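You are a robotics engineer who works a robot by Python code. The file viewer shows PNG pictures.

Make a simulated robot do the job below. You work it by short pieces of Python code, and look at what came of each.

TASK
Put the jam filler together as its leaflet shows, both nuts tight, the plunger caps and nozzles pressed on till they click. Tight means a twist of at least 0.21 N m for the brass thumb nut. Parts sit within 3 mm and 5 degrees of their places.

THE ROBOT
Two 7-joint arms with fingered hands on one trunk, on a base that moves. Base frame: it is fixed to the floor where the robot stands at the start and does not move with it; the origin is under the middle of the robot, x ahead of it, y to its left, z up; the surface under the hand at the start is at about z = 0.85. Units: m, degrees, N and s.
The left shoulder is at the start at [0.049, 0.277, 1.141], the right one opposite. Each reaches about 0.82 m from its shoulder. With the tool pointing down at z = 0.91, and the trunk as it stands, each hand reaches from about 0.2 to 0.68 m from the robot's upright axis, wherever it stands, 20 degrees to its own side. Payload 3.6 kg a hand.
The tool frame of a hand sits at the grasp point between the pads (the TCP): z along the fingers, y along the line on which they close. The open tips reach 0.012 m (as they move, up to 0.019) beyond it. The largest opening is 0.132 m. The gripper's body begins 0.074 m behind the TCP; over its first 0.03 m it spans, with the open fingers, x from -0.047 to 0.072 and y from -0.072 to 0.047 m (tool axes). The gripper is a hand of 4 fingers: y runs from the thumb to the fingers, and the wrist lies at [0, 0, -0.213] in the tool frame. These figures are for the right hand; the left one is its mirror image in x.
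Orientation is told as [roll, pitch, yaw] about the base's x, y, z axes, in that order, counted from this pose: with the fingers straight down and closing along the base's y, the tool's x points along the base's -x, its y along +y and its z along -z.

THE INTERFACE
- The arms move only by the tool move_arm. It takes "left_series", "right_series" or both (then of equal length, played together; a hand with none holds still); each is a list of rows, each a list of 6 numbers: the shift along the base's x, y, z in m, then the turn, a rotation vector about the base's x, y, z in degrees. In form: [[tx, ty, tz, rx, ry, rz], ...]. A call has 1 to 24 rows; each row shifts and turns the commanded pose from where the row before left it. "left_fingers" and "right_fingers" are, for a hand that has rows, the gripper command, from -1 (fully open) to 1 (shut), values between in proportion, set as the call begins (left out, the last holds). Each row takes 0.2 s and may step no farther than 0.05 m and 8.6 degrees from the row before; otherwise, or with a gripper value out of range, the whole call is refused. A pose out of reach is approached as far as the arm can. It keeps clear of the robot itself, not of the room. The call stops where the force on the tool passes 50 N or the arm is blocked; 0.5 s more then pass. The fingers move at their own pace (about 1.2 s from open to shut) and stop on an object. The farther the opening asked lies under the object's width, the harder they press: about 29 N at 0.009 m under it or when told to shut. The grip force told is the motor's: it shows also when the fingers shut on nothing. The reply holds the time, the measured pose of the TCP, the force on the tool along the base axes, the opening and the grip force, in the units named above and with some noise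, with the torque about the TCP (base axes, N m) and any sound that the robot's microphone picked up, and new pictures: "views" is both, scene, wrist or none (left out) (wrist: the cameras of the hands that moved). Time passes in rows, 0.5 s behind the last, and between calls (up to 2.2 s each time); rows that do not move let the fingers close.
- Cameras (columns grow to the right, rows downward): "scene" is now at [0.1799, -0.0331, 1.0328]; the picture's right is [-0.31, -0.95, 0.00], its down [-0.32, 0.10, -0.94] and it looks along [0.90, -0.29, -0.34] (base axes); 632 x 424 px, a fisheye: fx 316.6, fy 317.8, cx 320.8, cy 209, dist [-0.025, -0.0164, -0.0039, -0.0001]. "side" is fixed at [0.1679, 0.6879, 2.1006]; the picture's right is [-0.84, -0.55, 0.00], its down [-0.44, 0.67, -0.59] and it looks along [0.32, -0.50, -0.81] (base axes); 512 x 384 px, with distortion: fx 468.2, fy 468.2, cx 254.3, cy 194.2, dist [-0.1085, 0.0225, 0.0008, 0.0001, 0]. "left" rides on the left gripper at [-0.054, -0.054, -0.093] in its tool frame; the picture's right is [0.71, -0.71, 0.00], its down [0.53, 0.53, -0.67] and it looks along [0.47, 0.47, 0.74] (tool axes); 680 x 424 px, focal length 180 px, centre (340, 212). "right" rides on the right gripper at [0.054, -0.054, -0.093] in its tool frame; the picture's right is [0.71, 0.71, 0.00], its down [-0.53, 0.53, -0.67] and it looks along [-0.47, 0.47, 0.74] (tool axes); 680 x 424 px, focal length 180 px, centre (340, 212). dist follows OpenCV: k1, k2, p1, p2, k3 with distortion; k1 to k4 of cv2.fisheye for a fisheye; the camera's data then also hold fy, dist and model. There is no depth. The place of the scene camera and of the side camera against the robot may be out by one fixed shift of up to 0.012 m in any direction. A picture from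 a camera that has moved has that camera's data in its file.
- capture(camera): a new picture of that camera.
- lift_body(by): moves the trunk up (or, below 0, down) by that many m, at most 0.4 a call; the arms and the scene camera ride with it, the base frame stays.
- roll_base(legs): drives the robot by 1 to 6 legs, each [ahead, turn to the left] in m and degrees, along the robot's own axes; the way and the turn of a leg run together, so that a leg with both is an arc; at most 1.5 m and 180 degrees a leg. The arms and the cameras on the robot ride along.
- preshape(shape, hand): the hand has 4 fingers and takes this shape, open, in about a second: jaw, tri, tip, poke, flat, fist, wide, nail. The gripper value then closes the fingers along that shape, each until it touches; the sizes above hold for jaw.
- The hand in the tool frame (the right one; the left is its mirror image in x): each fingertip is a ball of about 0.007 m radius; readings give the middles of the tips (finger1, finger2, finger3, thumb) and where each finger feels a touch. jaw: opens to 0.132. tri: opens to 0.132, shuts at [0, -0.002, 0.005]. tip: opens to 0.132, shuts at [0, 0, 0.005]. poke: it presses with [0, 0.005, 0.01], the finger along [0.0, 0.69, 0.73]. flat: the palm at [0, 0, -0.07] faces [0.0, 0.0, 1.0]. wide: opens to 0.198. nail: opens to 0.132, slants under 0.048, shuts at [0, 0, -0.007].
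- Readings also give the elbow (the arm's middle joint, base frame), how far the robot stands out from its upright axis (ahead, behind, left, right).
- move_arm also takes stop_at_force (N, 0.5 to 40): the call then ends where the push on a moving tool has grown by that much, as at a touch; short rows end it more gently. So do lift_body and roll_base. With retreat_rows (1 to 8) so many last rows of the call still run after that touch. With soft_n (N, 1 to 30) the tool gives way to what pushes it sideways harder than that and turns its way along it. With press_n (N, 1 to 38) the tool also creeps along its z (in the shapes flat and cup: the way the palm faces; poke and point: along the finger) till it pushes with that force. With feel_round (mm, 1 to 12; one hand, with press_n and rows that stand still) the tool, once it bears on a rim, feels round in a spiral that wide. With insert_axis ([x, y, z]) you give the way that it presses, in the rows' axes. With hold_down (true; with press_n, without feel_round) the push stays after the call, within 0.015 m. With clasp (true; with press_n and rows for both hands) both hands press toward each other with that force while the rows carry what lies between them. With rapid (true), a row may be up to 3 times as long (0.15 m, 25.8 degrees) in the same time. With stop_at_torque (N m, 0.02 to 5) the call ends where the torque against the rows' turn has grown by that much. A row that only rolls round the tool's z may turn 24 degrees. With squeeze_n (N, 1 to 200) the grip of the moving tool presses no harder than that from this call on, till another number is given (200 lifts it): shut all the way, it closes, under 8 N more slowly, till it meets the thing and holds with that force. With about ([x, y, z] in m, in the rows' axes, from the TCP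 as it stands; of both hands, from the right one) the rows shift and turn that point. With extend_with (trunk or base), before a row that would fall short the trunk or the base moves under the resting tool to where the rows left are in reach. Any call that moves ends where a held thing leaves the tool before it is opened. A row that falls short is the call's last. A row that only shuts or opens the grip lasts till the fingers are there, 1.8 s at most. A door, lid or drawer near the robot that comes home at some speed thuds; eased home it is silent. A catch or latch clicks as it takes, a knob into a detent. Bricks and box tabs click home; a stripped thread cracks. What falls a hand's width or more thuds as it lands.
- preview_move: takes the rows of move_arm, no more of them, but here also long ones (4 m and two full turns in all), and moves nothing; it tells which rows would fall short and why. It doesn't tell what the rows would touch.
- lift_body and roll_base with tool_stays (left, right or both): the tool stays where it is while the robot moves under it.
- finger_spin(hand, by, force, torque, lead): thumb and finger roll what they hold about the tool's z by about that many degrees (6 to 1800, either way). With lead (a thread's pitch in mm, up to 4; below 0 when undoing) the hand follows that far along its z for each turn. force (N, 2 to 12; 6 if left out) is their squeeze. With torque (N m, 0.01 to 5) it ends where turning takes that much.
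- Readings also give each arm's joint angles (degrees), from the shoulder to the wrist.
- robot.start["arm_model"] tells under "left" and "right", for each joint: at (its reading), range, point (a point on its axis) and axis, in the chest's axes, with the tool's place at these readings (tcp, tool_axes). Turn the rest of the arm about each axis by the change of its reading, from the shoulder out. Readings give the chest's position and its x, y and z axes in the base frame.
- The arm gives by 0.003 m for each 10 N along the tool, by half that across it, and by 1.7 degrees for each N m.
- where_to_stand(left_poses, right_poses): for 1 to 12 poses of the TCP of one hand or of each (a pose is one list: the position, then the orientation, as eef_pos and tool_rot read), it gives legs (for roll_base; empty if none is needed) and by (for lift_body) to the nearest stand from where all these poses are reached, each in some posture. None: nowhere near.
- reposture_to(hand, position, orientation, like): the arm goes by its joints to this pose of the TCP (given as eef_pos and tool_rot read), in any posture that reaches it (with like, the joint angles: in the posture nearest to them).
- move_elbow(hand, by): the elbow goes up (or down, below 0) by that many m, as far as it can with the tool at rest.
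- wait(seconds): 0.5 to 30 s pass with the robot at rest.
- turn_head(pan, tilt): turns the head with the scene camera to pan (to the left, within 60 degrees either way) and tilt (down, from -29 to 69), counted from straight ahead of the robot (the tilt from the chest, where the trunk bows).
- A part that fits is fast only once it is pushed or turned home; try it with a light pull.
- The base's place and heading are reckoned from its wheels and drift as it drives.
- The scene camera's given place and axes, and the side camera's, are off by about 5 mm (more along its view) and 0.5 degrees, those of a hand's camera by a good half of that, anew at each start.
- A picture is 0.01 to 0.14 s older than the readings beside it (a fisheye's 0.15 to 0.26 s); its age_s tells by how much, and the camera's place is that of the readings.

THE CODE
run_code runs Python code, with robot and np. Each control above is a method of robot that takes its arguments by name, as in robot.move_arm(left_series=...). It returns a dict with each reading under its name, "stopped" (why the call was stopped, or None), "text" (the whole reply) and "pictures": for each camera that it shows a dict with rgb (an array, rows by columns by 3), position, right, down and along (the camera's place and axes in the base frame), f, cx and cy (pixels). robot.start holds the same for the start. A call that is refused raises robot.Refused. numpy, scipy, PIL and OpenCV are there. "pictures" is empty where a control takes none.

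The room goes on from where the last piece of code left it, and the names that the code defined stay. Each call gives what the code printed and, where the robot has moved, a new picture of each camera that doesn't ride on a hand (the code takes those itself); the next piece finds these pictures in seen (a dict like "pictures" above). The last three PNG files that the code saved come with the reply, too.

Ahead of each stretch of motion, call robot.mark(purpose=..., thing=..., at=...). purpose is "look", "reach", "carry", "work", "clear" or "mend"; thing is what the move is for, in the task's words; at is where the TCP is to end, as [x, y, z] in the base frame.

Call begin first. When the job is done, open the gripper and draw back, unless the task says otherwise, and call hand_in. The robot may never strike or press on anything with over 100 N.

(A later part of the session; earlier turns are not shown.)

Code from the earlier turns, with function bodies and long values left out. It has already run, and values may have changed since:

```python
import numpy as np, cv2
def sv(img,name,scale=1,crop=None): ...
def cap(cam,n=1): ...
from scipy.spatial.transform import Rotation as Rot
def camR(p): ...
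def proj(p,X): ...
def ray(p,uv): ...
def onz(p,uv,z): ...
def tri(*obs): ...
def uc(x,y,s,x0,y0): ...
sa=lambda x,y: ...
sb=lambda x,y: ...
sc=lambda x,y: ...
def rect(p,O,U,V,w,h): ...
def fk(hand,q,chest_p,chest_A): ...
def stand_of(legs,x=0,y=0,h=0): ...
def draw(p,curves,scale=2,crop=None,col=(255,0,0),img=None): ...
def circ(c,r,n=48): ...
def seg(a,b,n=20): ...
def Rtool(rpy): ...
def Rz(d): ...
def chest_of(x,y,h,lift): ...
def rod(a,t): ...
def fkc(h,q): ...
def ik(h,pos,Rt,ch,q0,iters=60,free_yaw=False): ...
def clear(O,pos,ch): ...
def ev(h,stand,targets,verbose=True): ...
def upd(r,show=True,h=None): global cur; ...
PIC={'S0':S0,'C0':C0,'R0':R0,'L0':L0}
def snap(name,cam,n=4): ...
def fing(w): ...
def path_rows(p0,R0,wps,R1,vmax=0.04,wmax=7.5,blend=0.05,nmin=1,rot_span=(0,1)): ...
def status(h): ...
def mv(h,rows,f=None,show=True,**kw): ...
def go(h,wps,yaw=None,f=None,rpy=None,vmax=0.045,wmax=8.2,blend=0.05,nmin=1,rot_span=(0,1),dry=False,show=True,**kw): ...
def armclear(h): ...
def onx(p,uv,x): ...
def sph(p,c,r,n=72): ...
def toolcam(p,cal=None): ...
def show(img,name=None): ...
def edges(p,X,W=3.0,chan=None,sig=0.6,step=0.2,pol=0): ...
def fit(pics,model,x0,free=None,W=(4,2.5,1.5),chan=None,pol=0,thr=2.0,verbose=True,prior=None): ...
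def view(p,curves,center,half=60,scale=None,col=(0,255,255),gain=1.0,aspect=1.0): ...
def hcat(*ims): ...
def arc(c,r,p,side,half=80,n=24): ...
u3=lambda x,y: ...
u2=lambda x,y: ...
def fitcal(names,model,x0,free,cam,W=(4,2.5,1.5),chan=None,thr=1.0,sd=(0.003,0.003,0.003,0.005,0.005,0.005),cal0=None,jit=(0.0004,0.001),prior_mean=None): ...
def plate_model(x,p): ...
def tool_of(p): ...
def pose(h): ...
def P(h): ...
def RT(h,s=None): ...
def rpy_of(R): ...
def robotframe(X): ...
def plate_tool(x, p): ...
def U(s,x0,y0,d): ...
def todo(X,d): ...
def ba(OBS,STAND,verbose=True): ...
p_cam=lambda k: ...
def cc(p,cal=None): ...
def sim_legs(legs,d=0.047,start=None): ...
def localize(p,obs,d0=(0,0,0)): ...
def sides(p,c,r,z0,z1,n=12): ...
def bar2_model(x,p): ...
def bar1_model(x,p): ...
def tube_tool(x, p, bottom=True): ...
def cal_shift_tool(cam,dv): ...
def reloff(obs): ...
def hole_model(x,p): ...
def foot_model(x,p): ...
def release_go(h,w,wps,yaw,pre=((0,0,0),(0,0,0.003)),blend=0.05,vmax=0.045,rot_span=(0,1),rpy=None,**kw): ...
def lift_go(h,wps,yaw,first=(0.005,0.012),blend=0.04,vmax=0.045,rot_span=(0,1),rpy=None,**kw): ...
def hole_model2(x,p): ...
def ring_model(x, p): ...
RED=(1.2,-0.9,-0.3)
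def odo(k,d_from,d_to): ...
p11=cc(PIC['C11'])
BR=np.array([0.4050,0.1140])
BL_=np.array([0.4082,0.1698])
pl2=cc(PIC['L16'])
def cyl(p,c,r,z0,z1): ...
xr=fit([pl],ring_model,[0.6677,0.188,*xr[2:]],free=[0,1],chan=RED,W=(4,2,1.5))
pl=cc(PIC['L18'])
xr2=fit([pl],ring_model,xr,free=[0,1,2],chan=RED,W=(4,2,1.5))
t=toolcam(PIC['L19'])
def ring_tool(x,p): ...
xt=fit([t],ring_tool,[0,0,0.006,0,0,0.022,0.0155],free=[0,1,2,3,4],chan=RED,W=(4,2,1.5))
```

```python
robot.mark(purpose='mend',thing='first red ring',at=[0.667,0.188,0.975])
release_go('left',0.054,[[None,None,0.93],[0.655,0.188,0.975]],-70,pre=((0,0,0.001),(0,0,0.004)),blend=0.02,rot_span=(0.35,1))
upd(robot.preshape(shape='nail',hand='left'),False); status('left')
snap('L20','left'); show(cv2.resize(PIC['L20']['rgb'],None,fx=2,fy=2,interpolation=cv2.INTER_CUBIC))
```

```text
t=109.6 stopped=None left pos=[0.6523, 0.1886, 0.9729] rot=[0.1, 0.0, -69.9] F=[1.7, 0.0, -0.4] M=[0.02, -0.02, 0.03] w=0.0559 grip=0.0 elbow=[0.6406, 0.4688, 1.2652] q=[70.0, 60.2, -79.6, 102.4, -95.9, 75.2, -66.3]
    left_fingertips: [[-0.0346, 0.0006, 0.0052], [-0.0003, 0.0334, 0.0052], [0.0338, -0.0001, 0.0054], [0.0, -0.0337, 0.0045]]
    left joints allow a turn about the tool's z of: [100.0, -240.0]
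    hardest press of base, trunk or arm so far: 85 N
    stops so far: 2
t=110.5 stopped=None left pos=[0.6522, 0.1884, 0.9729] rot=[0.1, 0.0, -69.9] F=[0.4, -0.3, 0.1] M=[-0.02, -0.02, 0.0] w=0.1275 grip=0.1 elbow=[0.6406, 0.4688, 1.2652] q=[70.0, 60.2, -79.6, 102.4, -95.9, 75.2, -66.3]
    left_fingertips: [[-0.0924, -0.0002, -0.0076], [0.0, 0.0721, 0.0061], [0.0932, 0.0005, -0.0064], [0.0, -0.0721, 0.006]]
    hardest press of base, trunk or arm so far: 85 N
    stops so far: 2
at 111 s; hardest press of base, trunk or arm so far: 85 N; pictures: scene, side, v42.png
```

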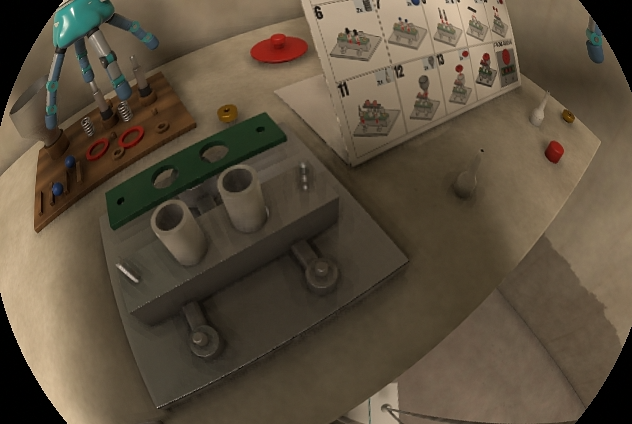

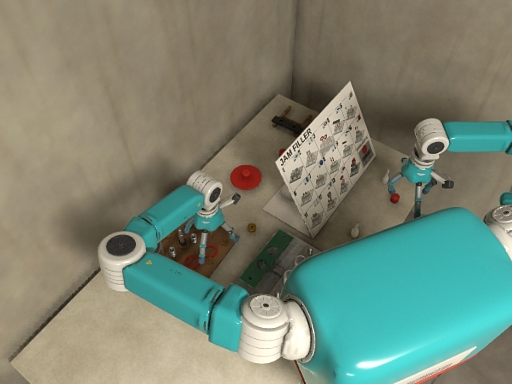

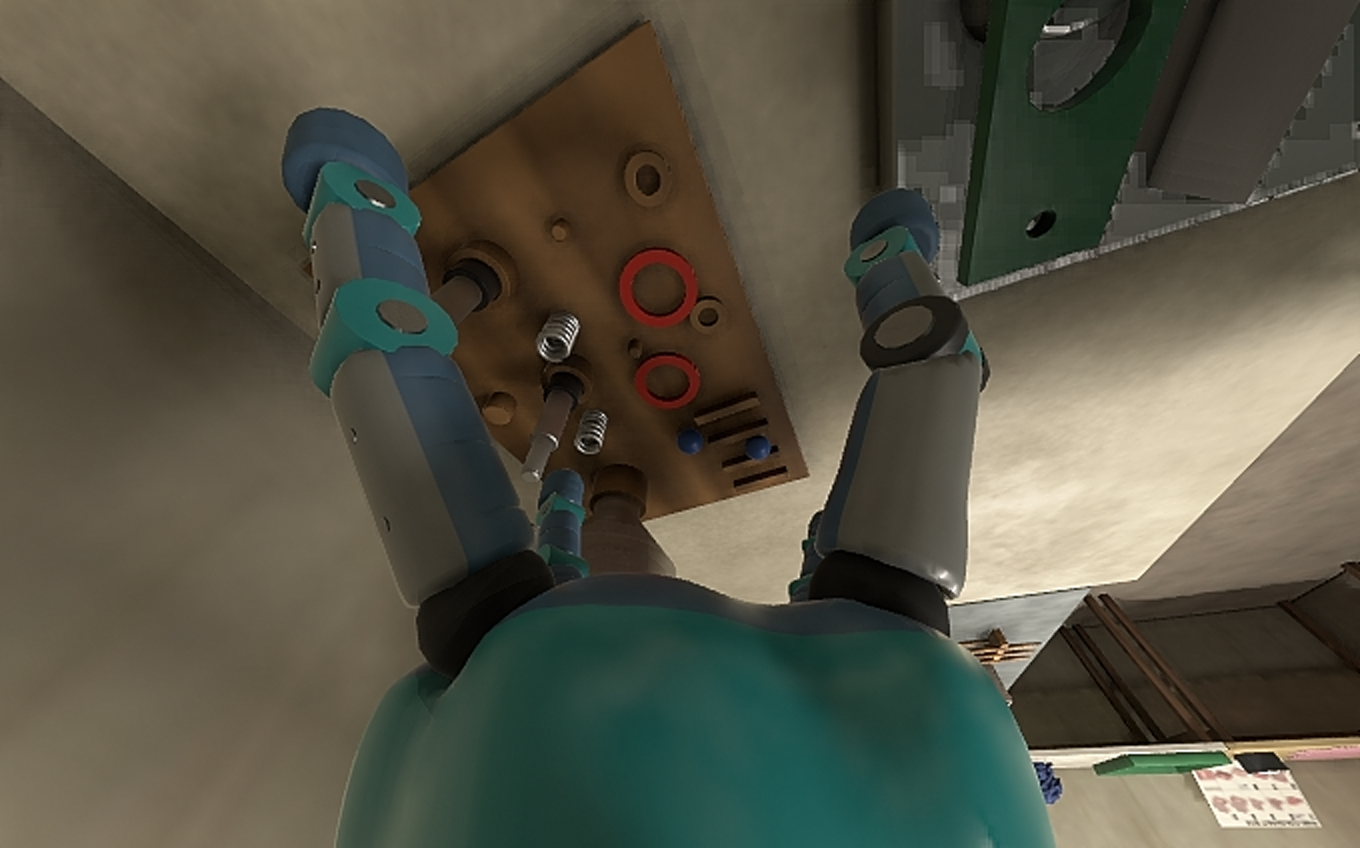

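```python
robot.mark(purpose='reach',thing='first red ring',at=[0.667,0.188,0.865])
go('left',[[0.664,0.188,0.94],[0.667,0.188,0.895]],yaw=-70,f=fing(0.048),vmax=0.022,blend=0.02); print(P('left'))
snap('L21','left'); snap('C22','scene'); pl=cc(PIC['L21'])
xr=fit([pl],ring_model,[0.667,0.188,0.8655,0,0,0.0222,0.0157,0.0006],free=[0,1,2],chan=RED,W=(5,3,1.5)); print(xr[:3]-P('left'))
show(hcat(view(pl,ring_model(xr,pl),(340,200),90,5,gain=1.3),view(cc(PIC['C22']),[],xr[:3]+[0,0,0.03],50,9,gain=1.4)))
```

```text
t=112.2 stopped=None left pos=[0.6681, 0.1874, 0.8954] rot=[0.1, 0.0, -69.9] F=[0.6, 0.8, 0.1] M=[0.03, -0.03, 0.01] w=0.0551 grip=0.0 elbow=[0.6347, 0.4528, 1.2225] q=[63.6, 54.4, -82.4, 92.5, -101.2, 68.4, -70.5]
    left_fingertips: [[-0.096, 0.0, -0.0088], [-0.0004, 0.0313, -0.0067], [0.0961, -0.0001, -0.0104], [0.0002, -0.0331, -0.0032]]
    left joints allow a turn about the tool's z of: [100.0, -250.0]
    hardest press of base, trunk or arm so far: 85 N
    stops so far: 2
[0.6689 0.1892 0.8946]
fit [0.6684 0.19   0.8642 0.     0.     0.0222 0.0157 0.0006] n 80 mad 0.1
[-0.0005  0.0008 -0.0304]
view origin 250 110 scale 5
view origin 71 72 scale 9
at 112 s; hardest press of base, trunk or arm so far: 85 N; pictures: scene, side, v43.png
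```

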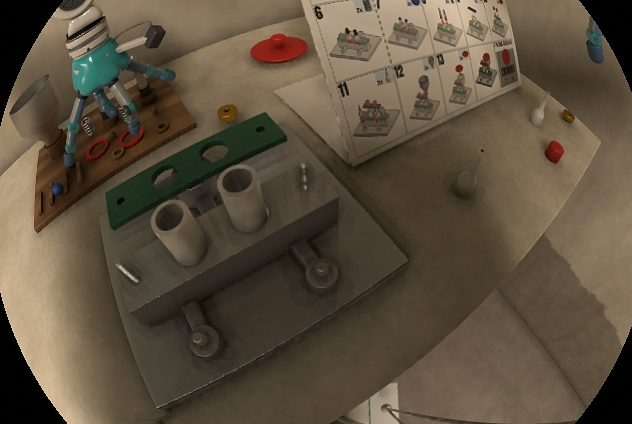

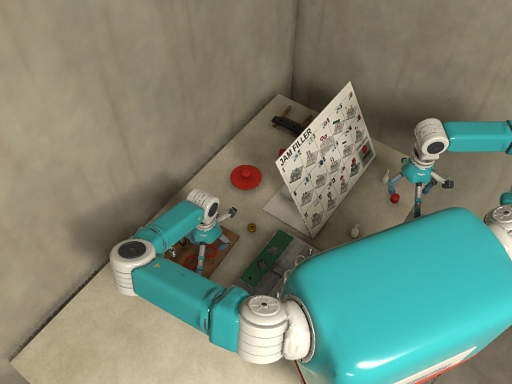

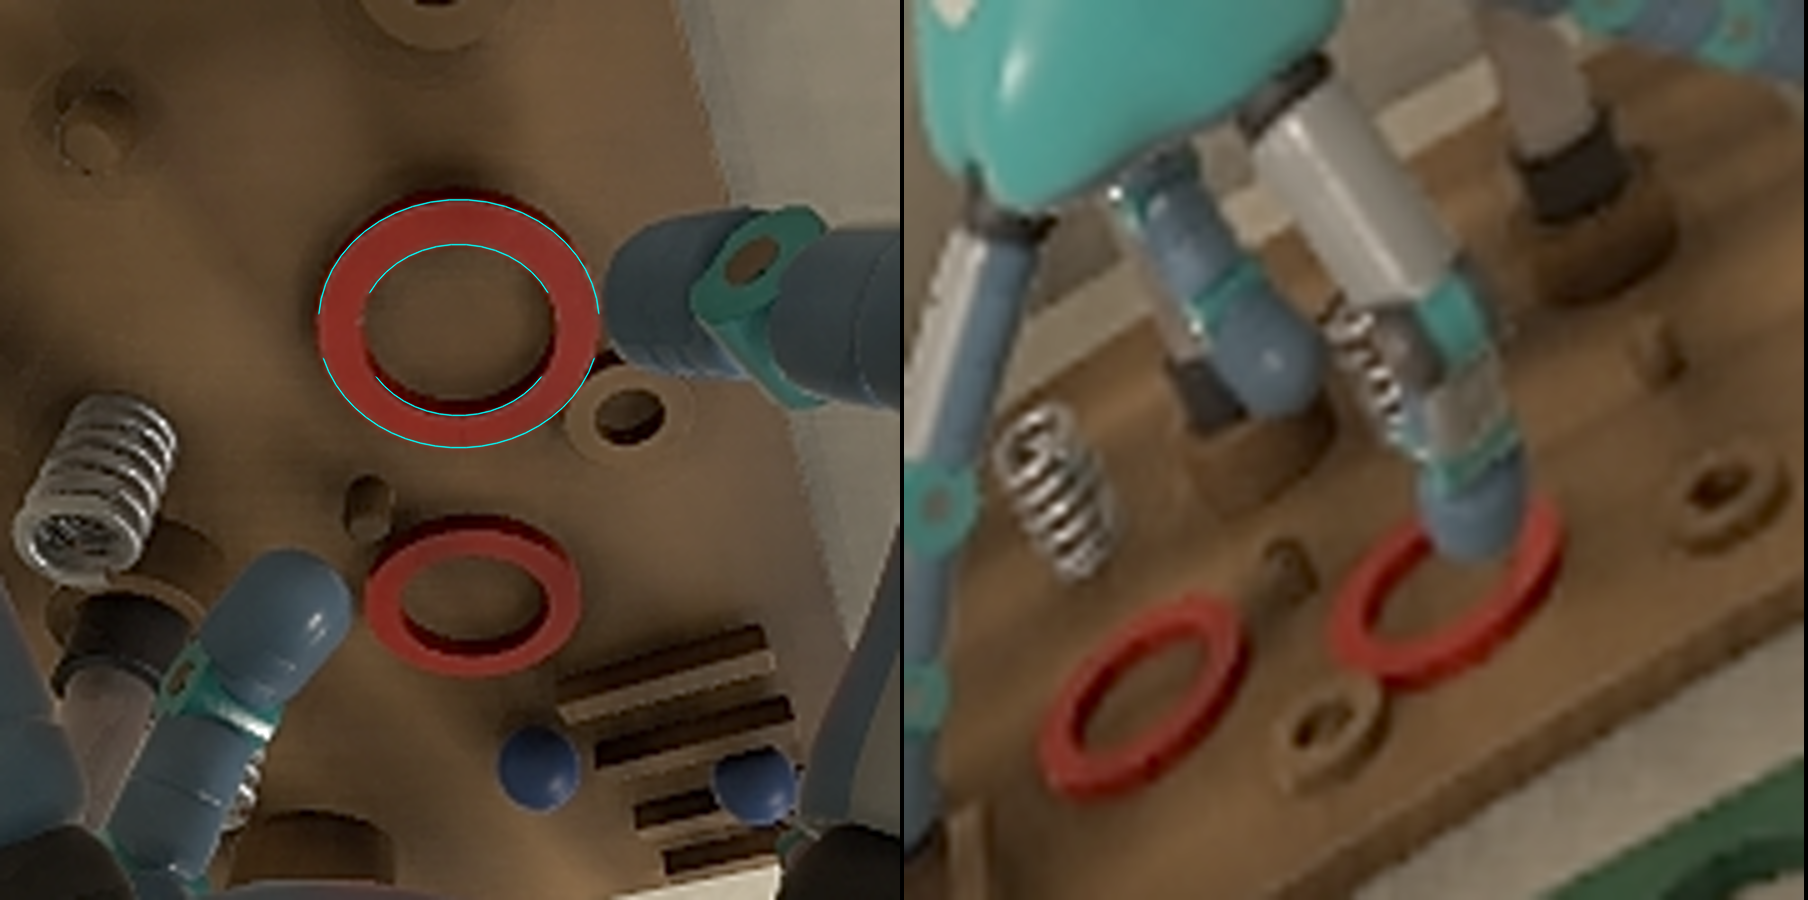

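```python
p20=cc(PIC['L20']); t=toolcam(PIC['L21'])
show(cv2.resize(PIC['L21']['rgb'],None,fx=2,fy=2,interpolation=cv2.INTER_CUBIC))
u=lambda x,y: uc(x,y,5,250,110)
print('rail end',onz(pl,u(770,655),0.868),onz(pl,u(565,720),0.868),'ball1',onz(pl,u(539,768),0.8695),'peg2',onz(pl,u(370,520),0.871),'spring top',onz(pl,u(80,535),0.891))
print('pl1 top',tri((p20,uc(532,473,2,0,0)),(cc(PIC['L5']),uc(790,461,2,0,0)),(p11,uc(230,201,2.5,0,0))))
```

```text
rail end [0.6398 0.2853 0.868 ] [0.6871 0.2896 0.868 ] ball1 [0.699  0.3035 0.8695] peg2 [0.6965 0.2138 0.871 ] spring top [0.7276 0.1826 0.891 ]
pl1 top (array([0.7458, 0.2133, 0.9538]), [0.0018, 0.0023, 0.0015])
at 112 s; hardest press of base, trunk or arm so far: 85 N; pictures: v44.png
```

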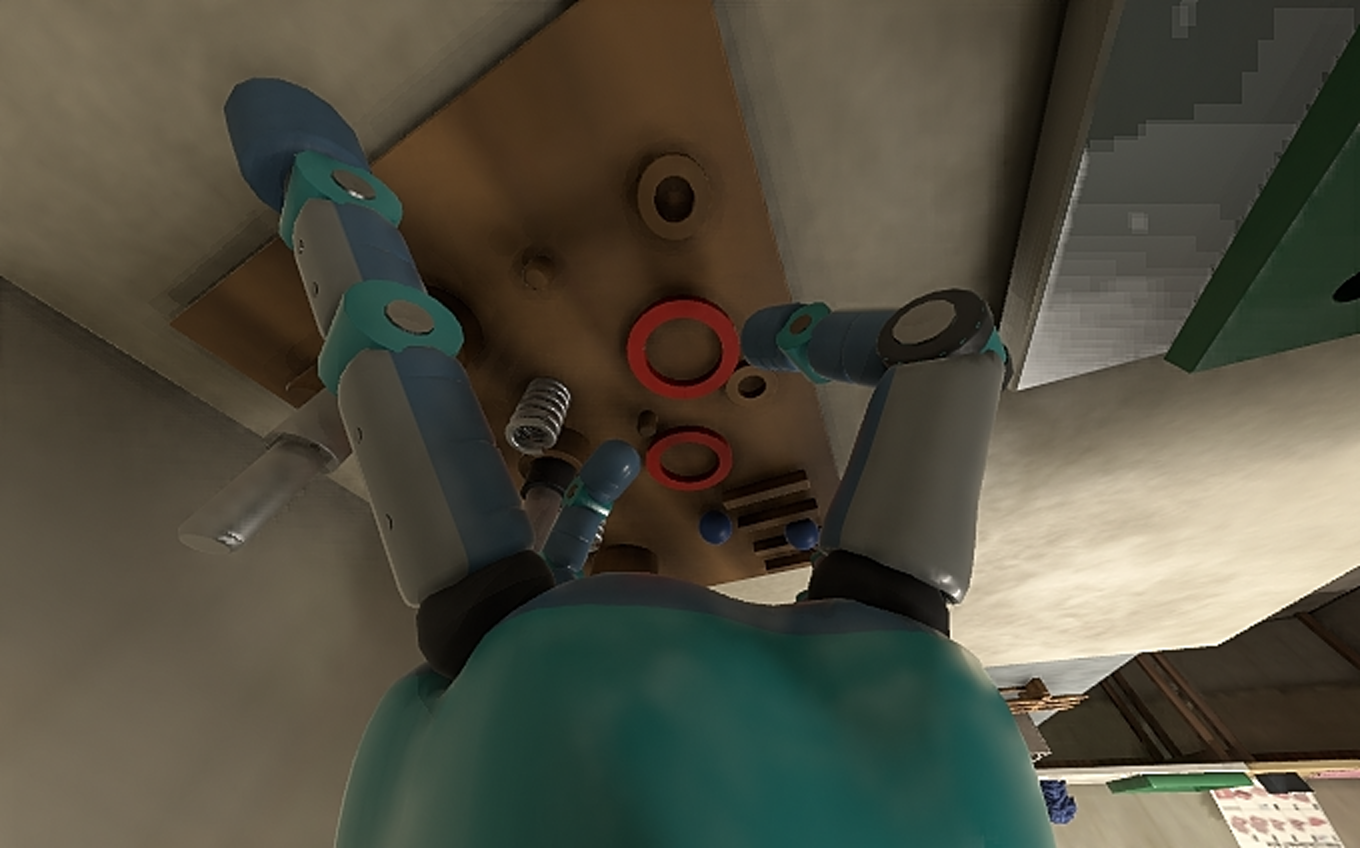

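```python
mv('left',[[-0.0003,0.0004,-0.010,0,0,1],[-0.0002,0.0004,-0.010,0,0,1],[0,0,-0.005]],show=False)
mv('left',[[0,0,-0.003]]*6,stop_at_force=2.5); print(P('left'))
snap('L22','left'); pl=cc(PIC['L22'])
xr2=fit([pl],ring_model,xr,free=[0,1,2],chan=RED,W=(4,2,1.5)); print(xr2[:3]-P('left'))
show(view(pl,ring_model(xr2,pl),(340,200),80,6,gain=1.3))
```

```text
t=114.9 stopped=stopped in row 5 (left hand): the force on the tool changed by as much as was asked; the commanded pose now lies on the row's line, as far along as the tool got left pos=[0.6673, 0.1889, 0.8595] rot=[0.2, -0.1, -68.1] F=[-0.9, -0.1, 2.0] M=[-0.02, -0.02, -0.01] w=0.0489 grip=0.0 elbow=[0.6324, 0.4486, 1.2002] q=[60.6, 51.6, -83.5, 88.7, -104.0, 65.1, -69.2]
    left_fingertips: [[-0.0958, 0.0007, -0.0099], [0.0004, 0.0308, -0.0065], [0.0961, -0.0001, -0.0104], [0.0001, -0.0296, -0.0067]]
    left_touch: [-, [0.0015, 0.0282, 0.0003], -, [0.0013, -0.0273, 0.0011]]
    left joints allow a turn about the tool's z of: [100.0, -250.0]
    hardest press of base, trunk or arm so far: 85 N
    stops so far: 2
    stopped in row 5 (left hand): the force on the tool changed by as much as was asked; the commanded pose now lies on the row's line, as far along as the tool got
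[0.6676 0.1891 0.8598]
fit [0.6675 0.1888 0.8653 0.     0.     0.0222 0.0157 0.0006] n 80 mad 0.11
[-0.0001 -0.0003  0.0055]
view origin 260 120 scale 6
at 115 s; hardest press of base, trunk or arm so far: 85 N; pictures: scene, side, v45.png
```

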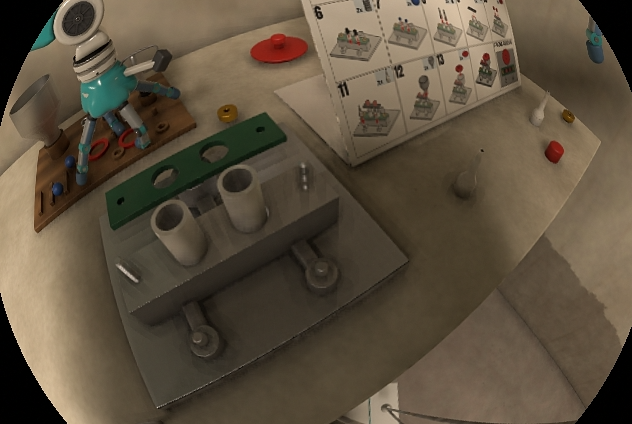

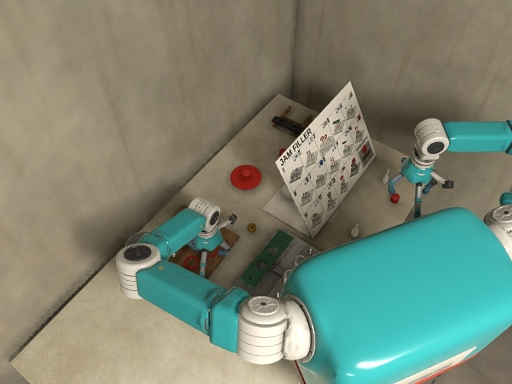

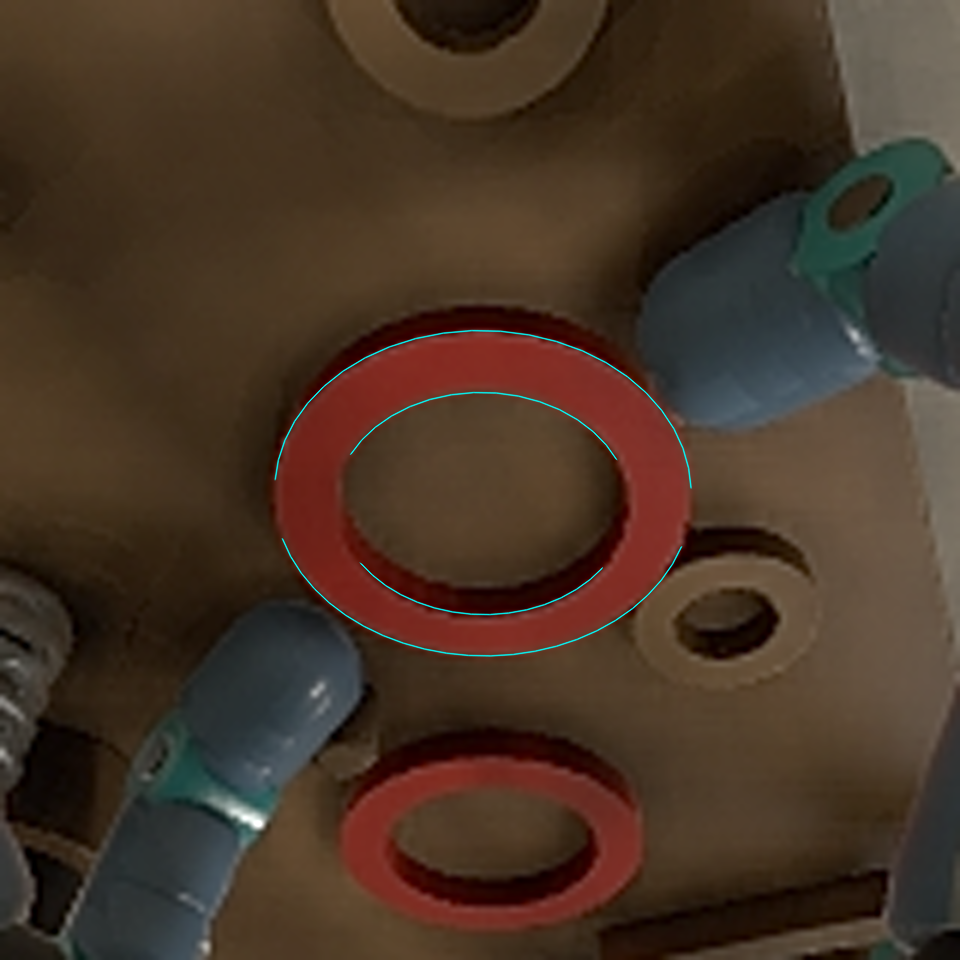

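```python
mv('left',[[0,0,0]]*5,f=1.0,squeeze_n=5,press_n=3); print(P('left'))
snap('L23','left',2)
robot.mark(purpose='carry',thing='first red ring',at=[0.405,0.114,0.93])
mv('left',[[0,0,0.004],[0,0,0.008],[0,0,0.008]])
snap('L24','left'); t=toolcam(PIC['L24'])
xt=fit([t],ring_tool,[0,0,-0.0055,0,0,0.0222,0.0157],free=[0,1,2,3,4],chan=RED,W=(5,3,1.5))
show(hcat(view(toolcam(PIC['L23']),[],(340,200),60,6,gain=1.3),view(t,ring_tool(xt,t),(340,200),60,6,gain=1.3)))
```

```text
t=116.4 stopped=None left pos=[0.6675, 0.1893, 0.8601] rot=[0.2, -0.1, -68.1] F=[-1.0, -0.4, 3.8] M=[0.01, -0.01, 0.0] w=0.0378 grip=5.0 elbow=[0.6345, 0.4468, 1.2023] q=[60.6, 51.6, -83.5, 88.8, -104.0, 65.2, -69.2]
    left_mean force: [0.18, -0.18, 2.56]
    left_fingertips: [[-0.0907, 0.0003, -0.0056], [-0.0004, 0.0252, -0.0073], [0.0894, -0.0009, -0.0046], [0.0001, -0.0245, -0.0071]]
    left_touch: [[-0.09, -0.0001, 0.0014], [0.0001, 0.0207, -0.0045], [0.0903, -0.0002, -0.0001], [-0.0008, -0.02, -0.004]]
    left joints allow a turn about the tool's z of: [100.0, -250.0]
    hardest press of base, trunk or arm so far: 85 N
    stops so far: 2
[0.6669 0.1894 0.8609]
t=117.5 stopped=None left pos=[0.6668, 0.1883, 0.8788] rot=[0.2, -0.1, -68.1] F=[0.2, -0.7, 0.7] M=[-0.03, 0.0, -0.02] w=0.0373 grip=5.4 elbow=[0.6336, 0.4511, 1.2129] q=[62.0, 53.3, -82.8, 91.4, -103.0, 66.8, -68.5]
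    left_fingertips: [[-0.08, 0.0, 0.0026], [-0.0004, 0.0252, -0.0073], [0.0822, 0.0, 0.0004], [0.0001, -0.0245, -0.0071]]
    left_touch: [-, [0.003, 0.0222, -0.0004], -, [-0.0015, -0.021, -0.0026]]
    left joints allow a turn about the tool's z of: [100.0, -280.0]
    hardest press of base, trunk or arm so far: 85 N
    stops so far: 2
fit [-0.0002  0.0012 -0.0032  0.0437 -0.0051  0.0222  0.0157] n 94 mad 0.11
view origin 280 140 scale 6
view origin 280 140 scale 6
at 117 s; hardest press of base, trunk or arm so far: 85 N; pictures: scene, side, v46.png
```

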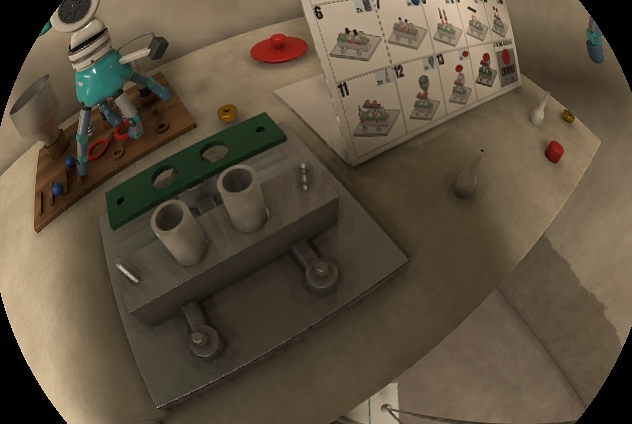

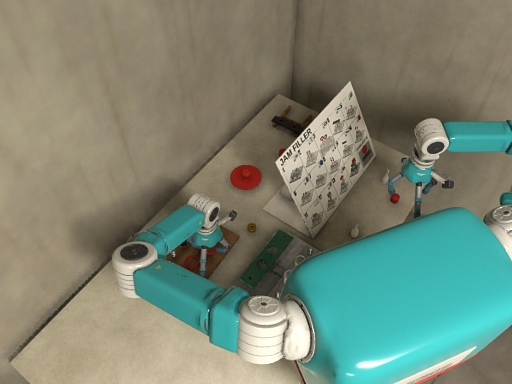

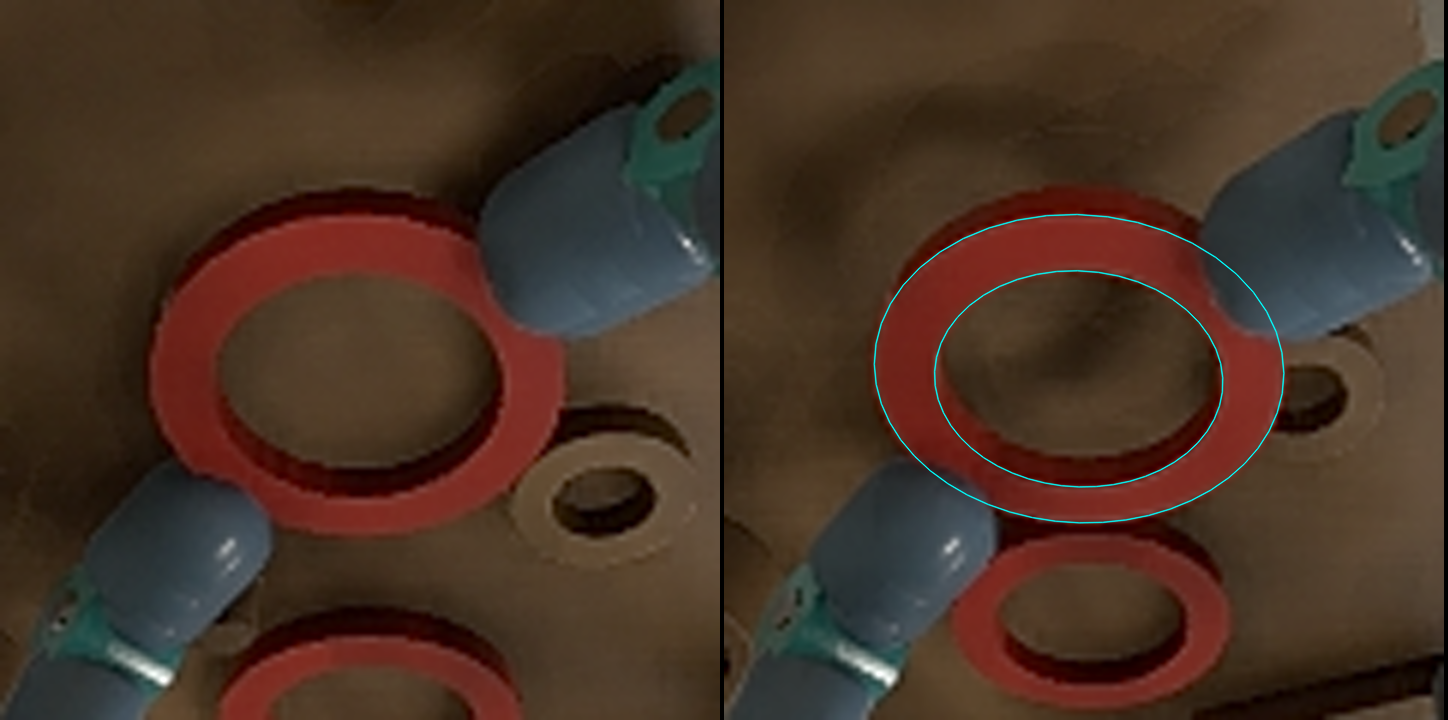

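```python
go('left',[[0.662,0.188,0.985],[0.405,0.114,0.995],[0.405,0.114,0.962]],yaw=-48,vmax=0.035,blend=[0.06,0.025],rot_span=(0.3,0.9)); print(P('left'))
snap('L25','left'); snap('C23','scene'); t=toolcam(PIC['L25']); pl=cc(PIC['L25']); pC=cc(PIC['C23'])
show(hcat(view(pl,[circ([*BR,0.951],0.015)],(340,195),60,7,gain=1.3),view(pC,[],[0.408,0.112,0.955],60,7,gain=1.6)))
```

```text
t=120.6 stopped=None left pos=[0.4062, 0.1124, 0.9614] rot=[0.0, 0.0, -48.4] F=[0.8, 0.3, 0.6] M=[0.04, 0.0, 0.0] w=0.0373 grip=4.8 elbow=[0.6054, 0.3162, 1.2144] q=[72.9, 30.3, -82.6, 119.5, -107.2, 84.3, 2.1]
    left_fingertips: [[-0.0793, 0.0004, 0.0018], [-0.0002, 0.0254, -0.0074], [0.0804, 0.0003, 0.0021], [0.0001, -0.0245, -0.0071]]
    left_touch: [-, [0.0037, 0.0218, -0.0015], -, [-0.0006, -0.0207, -0.0027]]
    left joints allow a turn about the tool's z of: [180.0, -180.0]
    hardest press of base, trunk or arm so far: 85 N
    stops so far: 2
[0.4063 0.1118 0.963 ]
view origin 280 135 scale 7
view origin 175 114 scale 7
at 121 s; hardest press of base, trunk or arm so far: 85 N; pictures: scene, side, v47.png
```

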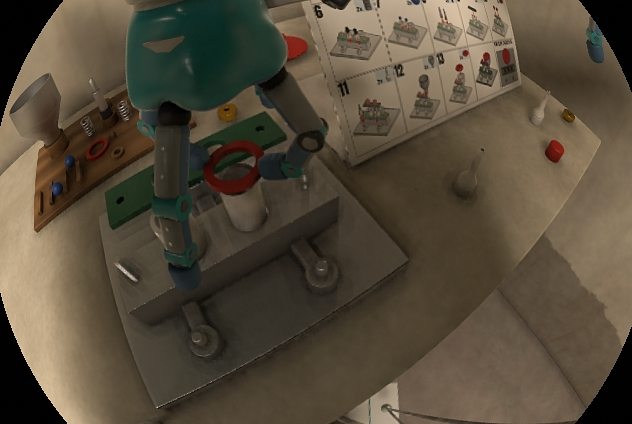

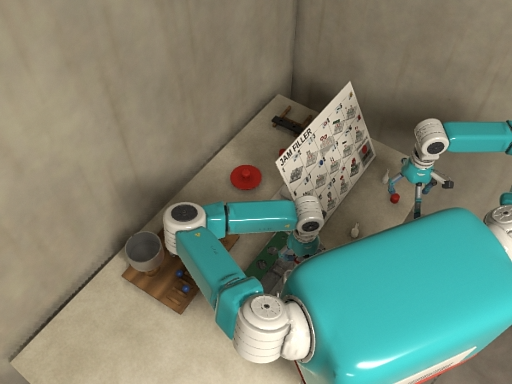

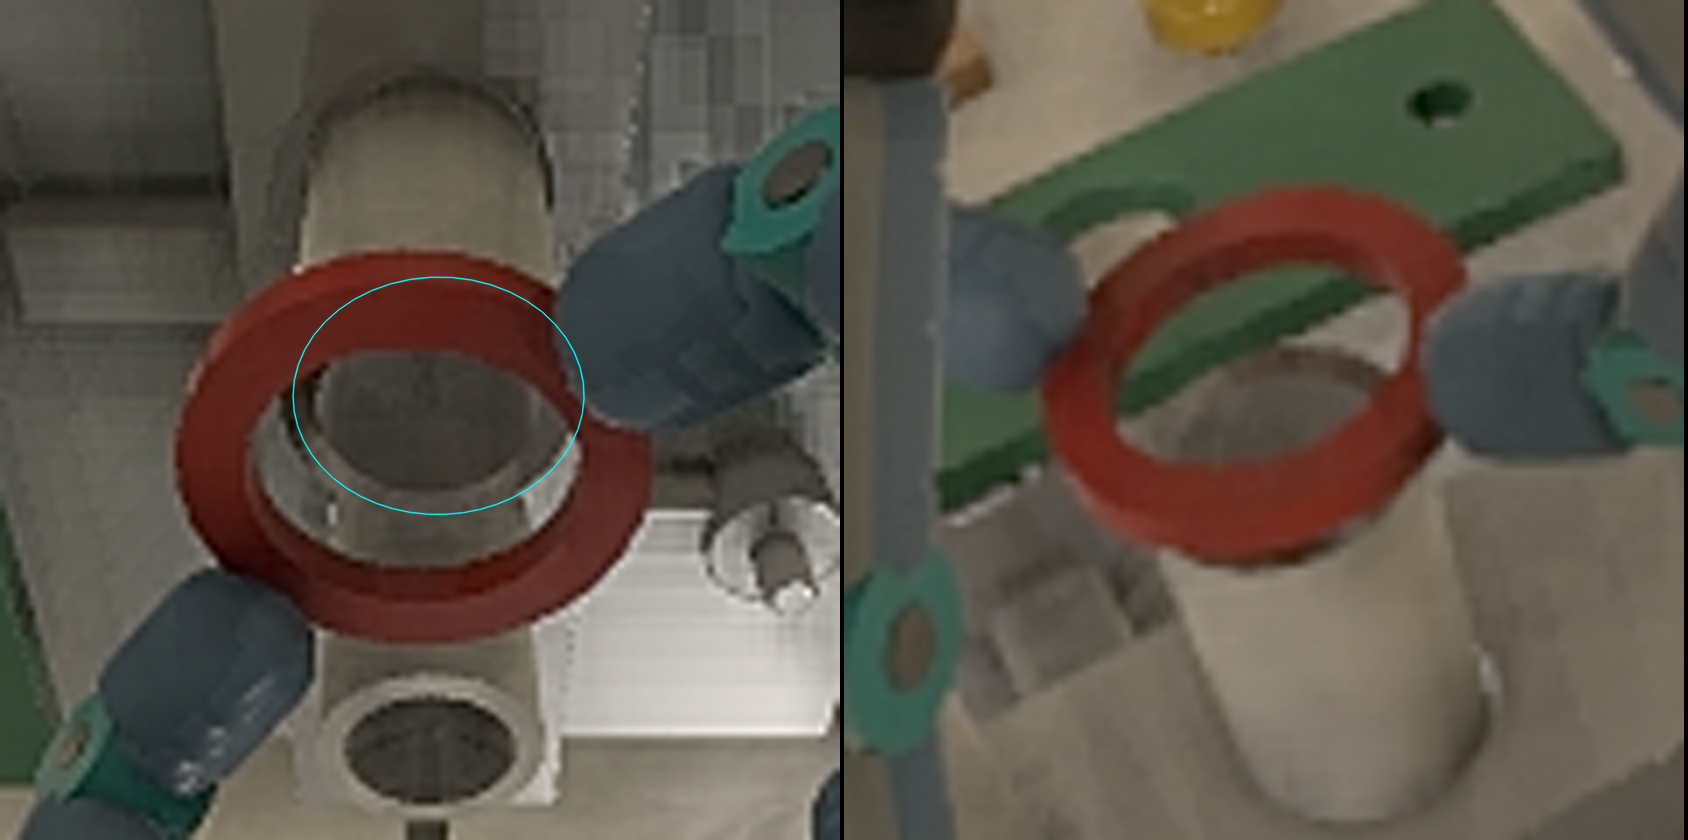

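```python
def ring3(x,p):
    # silhouettes of a thick ring: centre of top face, tilt, outer r, inner r, thickness
    R=Rot.from_rotvec([x[3],x[4],0]).as_matrix(); c=np.array(x[:3]); q={'position':R.T@(p['position']-c)}; b=[0,0,-x[7]]
    out=[arc([0,0,0],x[5],q,-1,80,30),arc(b,x[5],q,1,80,30),arc([0,0,0],x[6],q,1,60,20),arc(b,x[6],q,-1,60,20)]
    return [X@R.T+c for X in out]
REDn=(1,-1,0)
def rimfit(p,c,z=0.951,half=178,side=1,r=0.0111,W=(3,2,1.2),thr=2.0):
    m=lambda x,p:[arc(x[:3],r,p,side,half,36)]
    return fit([p],m,[c[0],c[1],z],free=[0,1],W=W,thr=thr)
T0=P('left')
rH=fit([pl],ring3,[T0[0]+0.001,T0[1]+0.001,T0[2]+0.003,0,0,0.0222,0.0157,0.005],free=[0,1,2,3,4,7],chan=REDn,W=(5,3,1.5),thr=4)
rS=fit([pC],ring3,[0.409,0.111,0.965,rH[3],rH[4],0.0222,0.0157,rH[7]],free=[0,1,2],chan=REDn,W=(6,4,2,1.5),thr=4)
bH=rimfit(pl,BR+[0.001,-0.001],side=-1,half=75); bH2=rimfit(pl,BL_+[0.001,-0.001])
bS0=rimfit(cc(PIC['C22']),[0.408,0.112]); bS0L=rimfit(cc(PIC['C22']),[0.411,0.168])
print('scene frame check',fit([pC],foot_model,[0.408,0.112,0.906,0.0151,0.03],free=[0,1]),fit([cc(PIC['C22'])],foot_model,[0.408,0.112,0.906,0.0151,0.03],free=[0,1]))
d=reloff([(pC,bS0,rS[:3]),(pl,bH,rH[:3])])
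show(hcat(view(pl,ring3(rH,pl)+[circ(bH,0.0111),circ(bH2,0.0111)],(340,195),60,7,gain=1.3),view(pC,ring3(rS,pC)+[circ(bS0,0.0111),circ(bS0,0.0151)],[0.408,0.112,0.955],60,7,gain=1.6)))
```

```text
fit [ 0.4074  0.1124  0.9658 -0.0237  0.0265  0.0222  0.0157  0.0047] n 92 mad 0.11
fit [ 0.4117  0.1101  0.9626 -0.0237  0.0265  0.0222  0.0157  0.0047] n 90 mad 0.11
fit [0.4061 0.1148 0.951 ] n 36 mad 0.02
fit [0.4089 0.1711 0.951 ] n 36 mad 0.22
fit [0.408  0.1123 0.951 ] n 36 mad 0.18
fit [0.4107 0.1673 0.951 ] n 36 mad 0.01
fit [0.4078 0.1125 0.906  0.0151 0.03  ] n 47 mad 0.16
fit [0.4079 0.1125 0.906  0.0151 0.03  ] n 47 mad 0.28
scene frame check [0.4078 0.1125 0.906  0.0151 0.03  ] [0.4079 0.1125 0.906  0.0151 0.03  ]
held - target [ 0.0013 -0.0016  0.014 ] res [2e-05, 2e-05]
view origin 280 135 scale 7
view origin 175 114 scale 7
at 121 s; hardest press of base, trunk or arm so far: 85 N; pictures: v48.png
```

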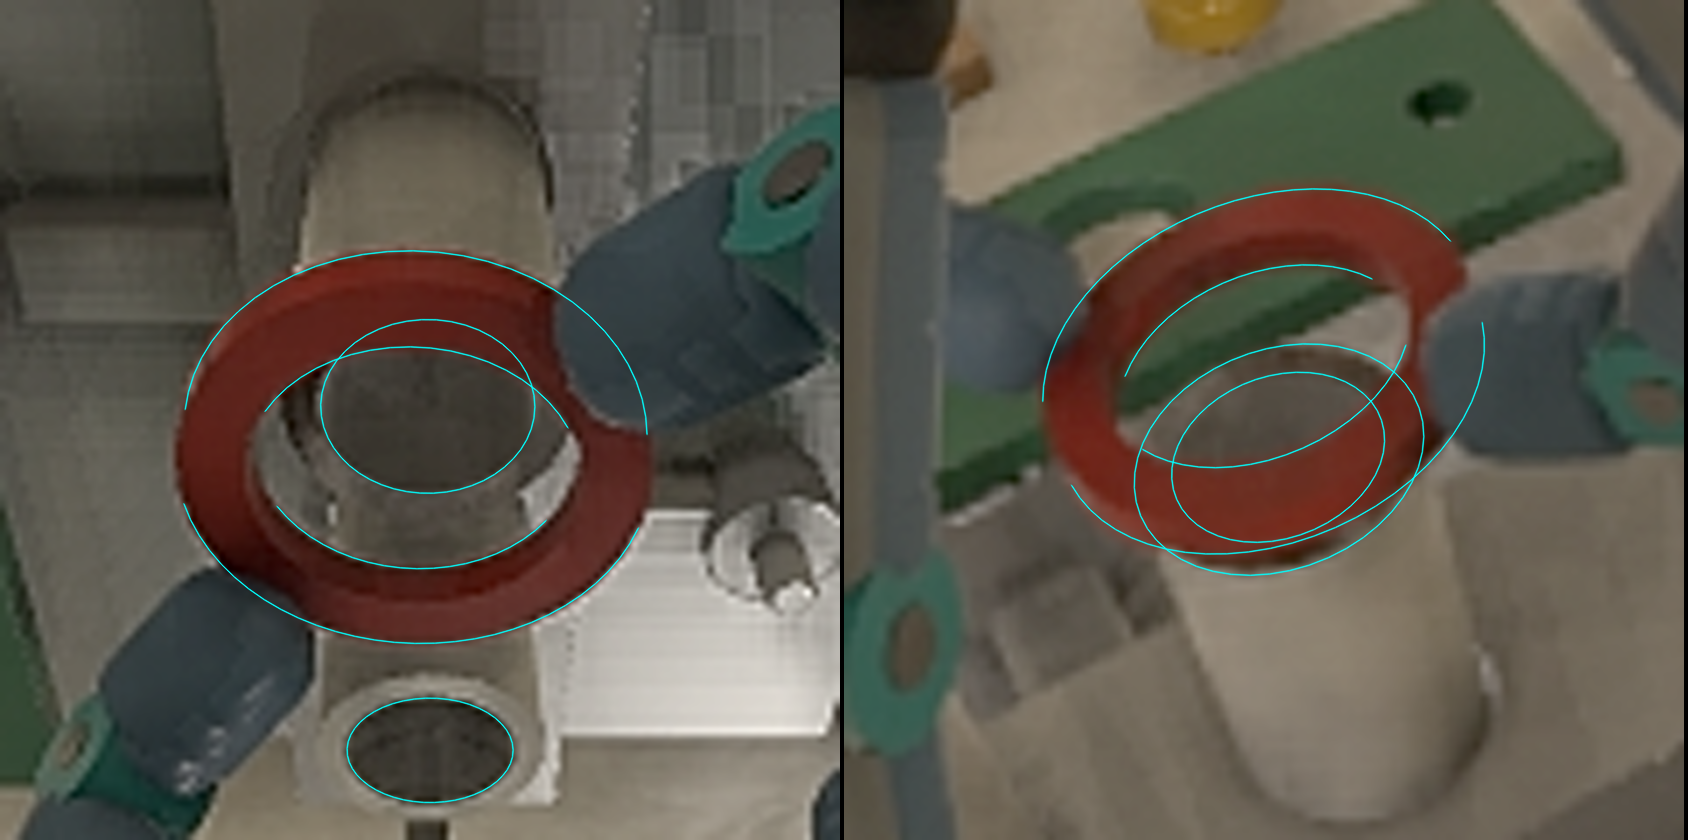

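```python
robot.mark(purpose='work',thing='first red ring',at=[0.405,0.114,0.912])
mv('left',[[-0.0007,0.0008,-0.004],[-0.0006,0.0008,-0.003]],show=False)
def ring_check(nL,nC,bS,bH0,rH,dz):
    snap(nL,'left'); snap(nC,'scene'); pl=cc(PIC[nL]); pC=cc(PIC[nC]); T0=P('left')
    rH=fit([pl],ring3,[*(T0+dz),*rH[3:]],free=[0,1,2,3,4],chan=REDn,W=(3,1.5),thr=4)
    rS=fit([pC],ring3,[*(rH[:3]+[0.0043,-0.0023,-0.0032]),*rH[3:]],free=[0,1,2],chan=REDn,W=(4,2,1.5),thr=4)
    bH=rimfit(pl,bH0,side=-1,half=75,W=(2.5,1.2))
    d=reloff([(pC,bS,rS[:3]),(pl,bH,rH[:3])])
    show(hcat(view(pl,ring3(rH,pl)+[circ(bH,0.0111)],(340,195),45,9,gain=1.3),view(pC,ring3(rS,pC)+[circ(bS,0.0111)],bS,45,9,gain=1.6)))
    return d,rH
d,rH=ring_check('L26','C24',bS0,bH,rH,rH[:3]-T0)
```

```text
fit [ 0.4052  0.1153  0.9581 -0.0172  0.0319  0.0222  0.0157  0.0047] n 92 mad 0.11
fit [ 0.4106  0.1116  0.9566 -0.0172  0.0319  0.0222  0.0157  0.0047] n 90 mad 0.11
fit [0.4049 0.1156 0.951 ] n 36 mad 0.11
held - target [ 0.0004 -0.0004  0.0075] res [0.00029, 0.00025]
view origin 295 150 scale 9
view origin 191 133 scale 9
at 121 s; hardest press of base, trunk or arm so far: 85 N; pictures: scene, side, v49.png
```

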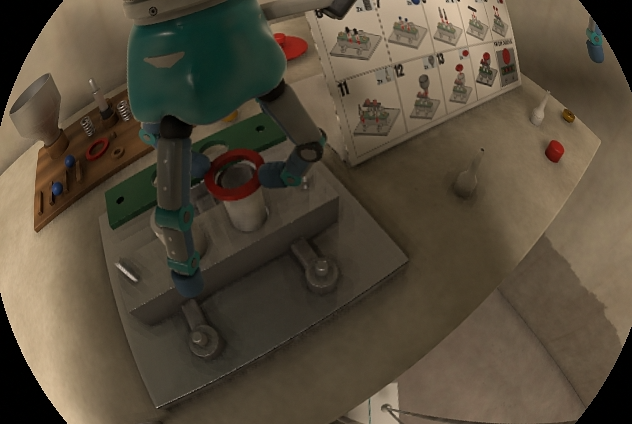

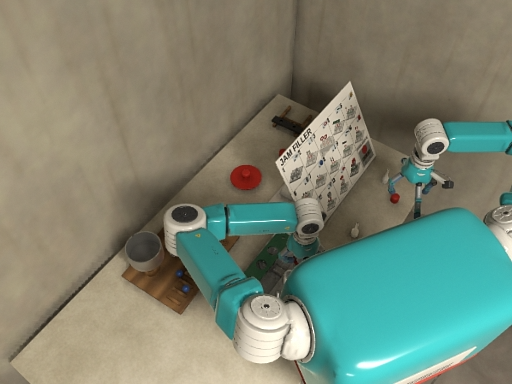

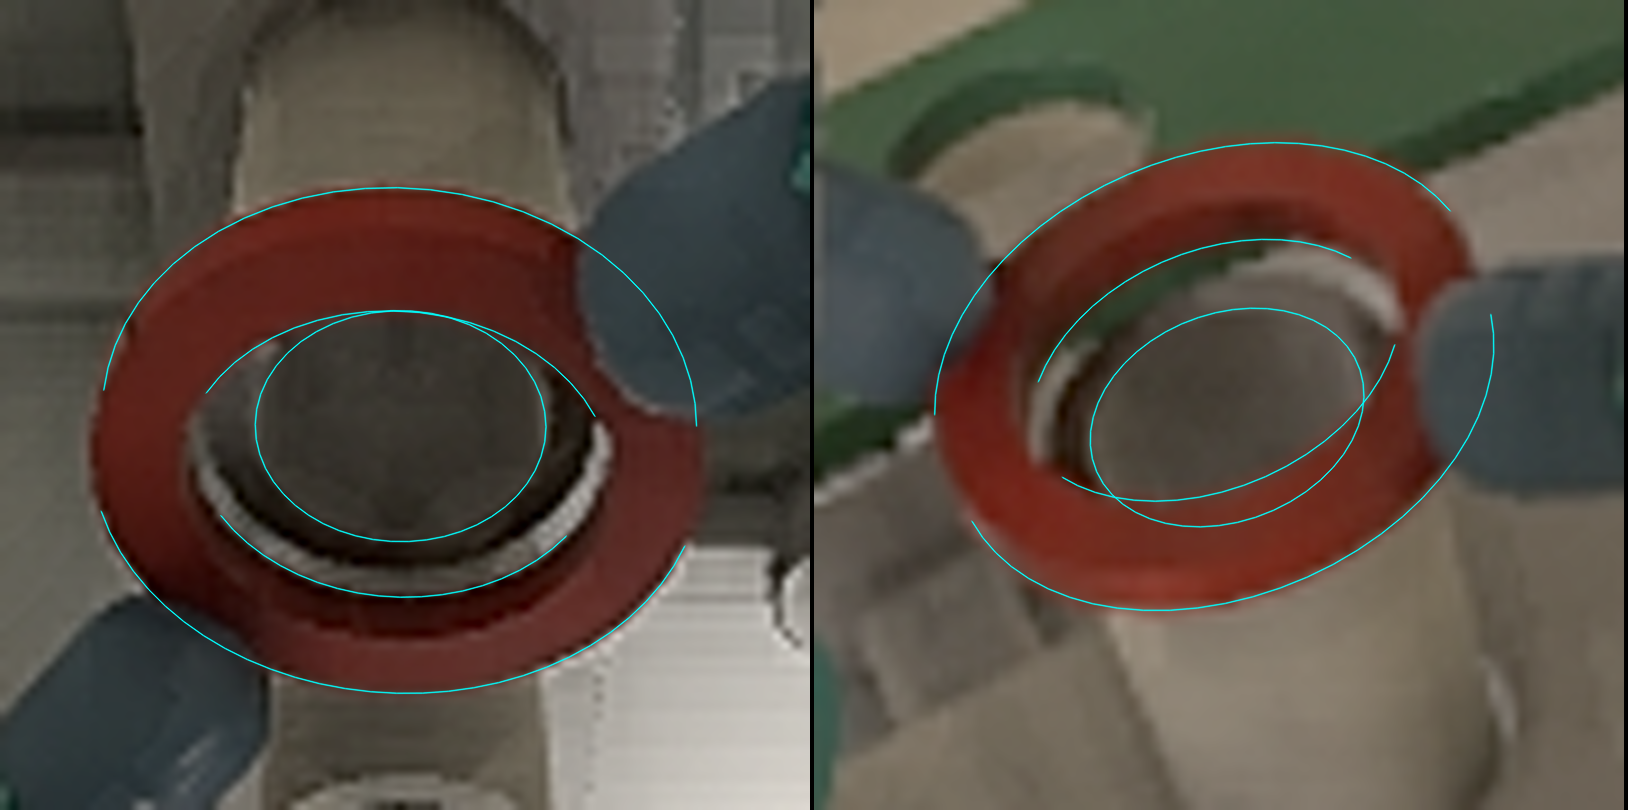

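```python
mv('left',[[-0.0003,0.0003,-0.002],[0,0,-0.002],[0,0,-0.002],[0,0,-0.003],[0,0,-0.003]],stop_at_force=2.5); print(P('left'))
snap('L27','left'); snap('C25','scene')
show(hcat(view(cc(PIC['L27']),[],(340,195),45,9,gain=1.3),view(cc(PIC['C25']),[],bS0,45,9,gain=1.6)))
```

```text
t=122.9 stopped=None left pos=[0.403, 0.1141, 0.9428] rot=[-0.1, 0.0, -48.4] F=[-0.3, -0.3, -0.4] M=[-0.03, 0.0, 0.02] w=0.0373 grip=4.8 elbow=[0.6032, 0.3172, 1.2027] q=[71.1, 29.6, -84.5, 118.3, -110.0, 83.0, 1.9]
    left_fingertips: [[-0.0793, 0.0004, 0.0018], [-0.0002, 0.0254, -0.0074], [0.0804, 0.0003, 0.0021], [0.0001, -0.0245, -0.0071]]
    left_touch: [-, [0.0029, 0.0215, -0.0002], -, [-0.0013, -0.0211, -0.0033]]
    left joints allow a turn about the tool's z of: [180.0, -190.0]
    hardest press of base, trunk or arm so far: 85 N
    stops so far: 2
[0.4038 0.1149 0.942 ]
view origin 295 150 scale 9
view origin 191 133 scale 9
at 123 s; hardest press of base, trunk or arm so far: 85 N; pictures: scene, side, v50.png
```

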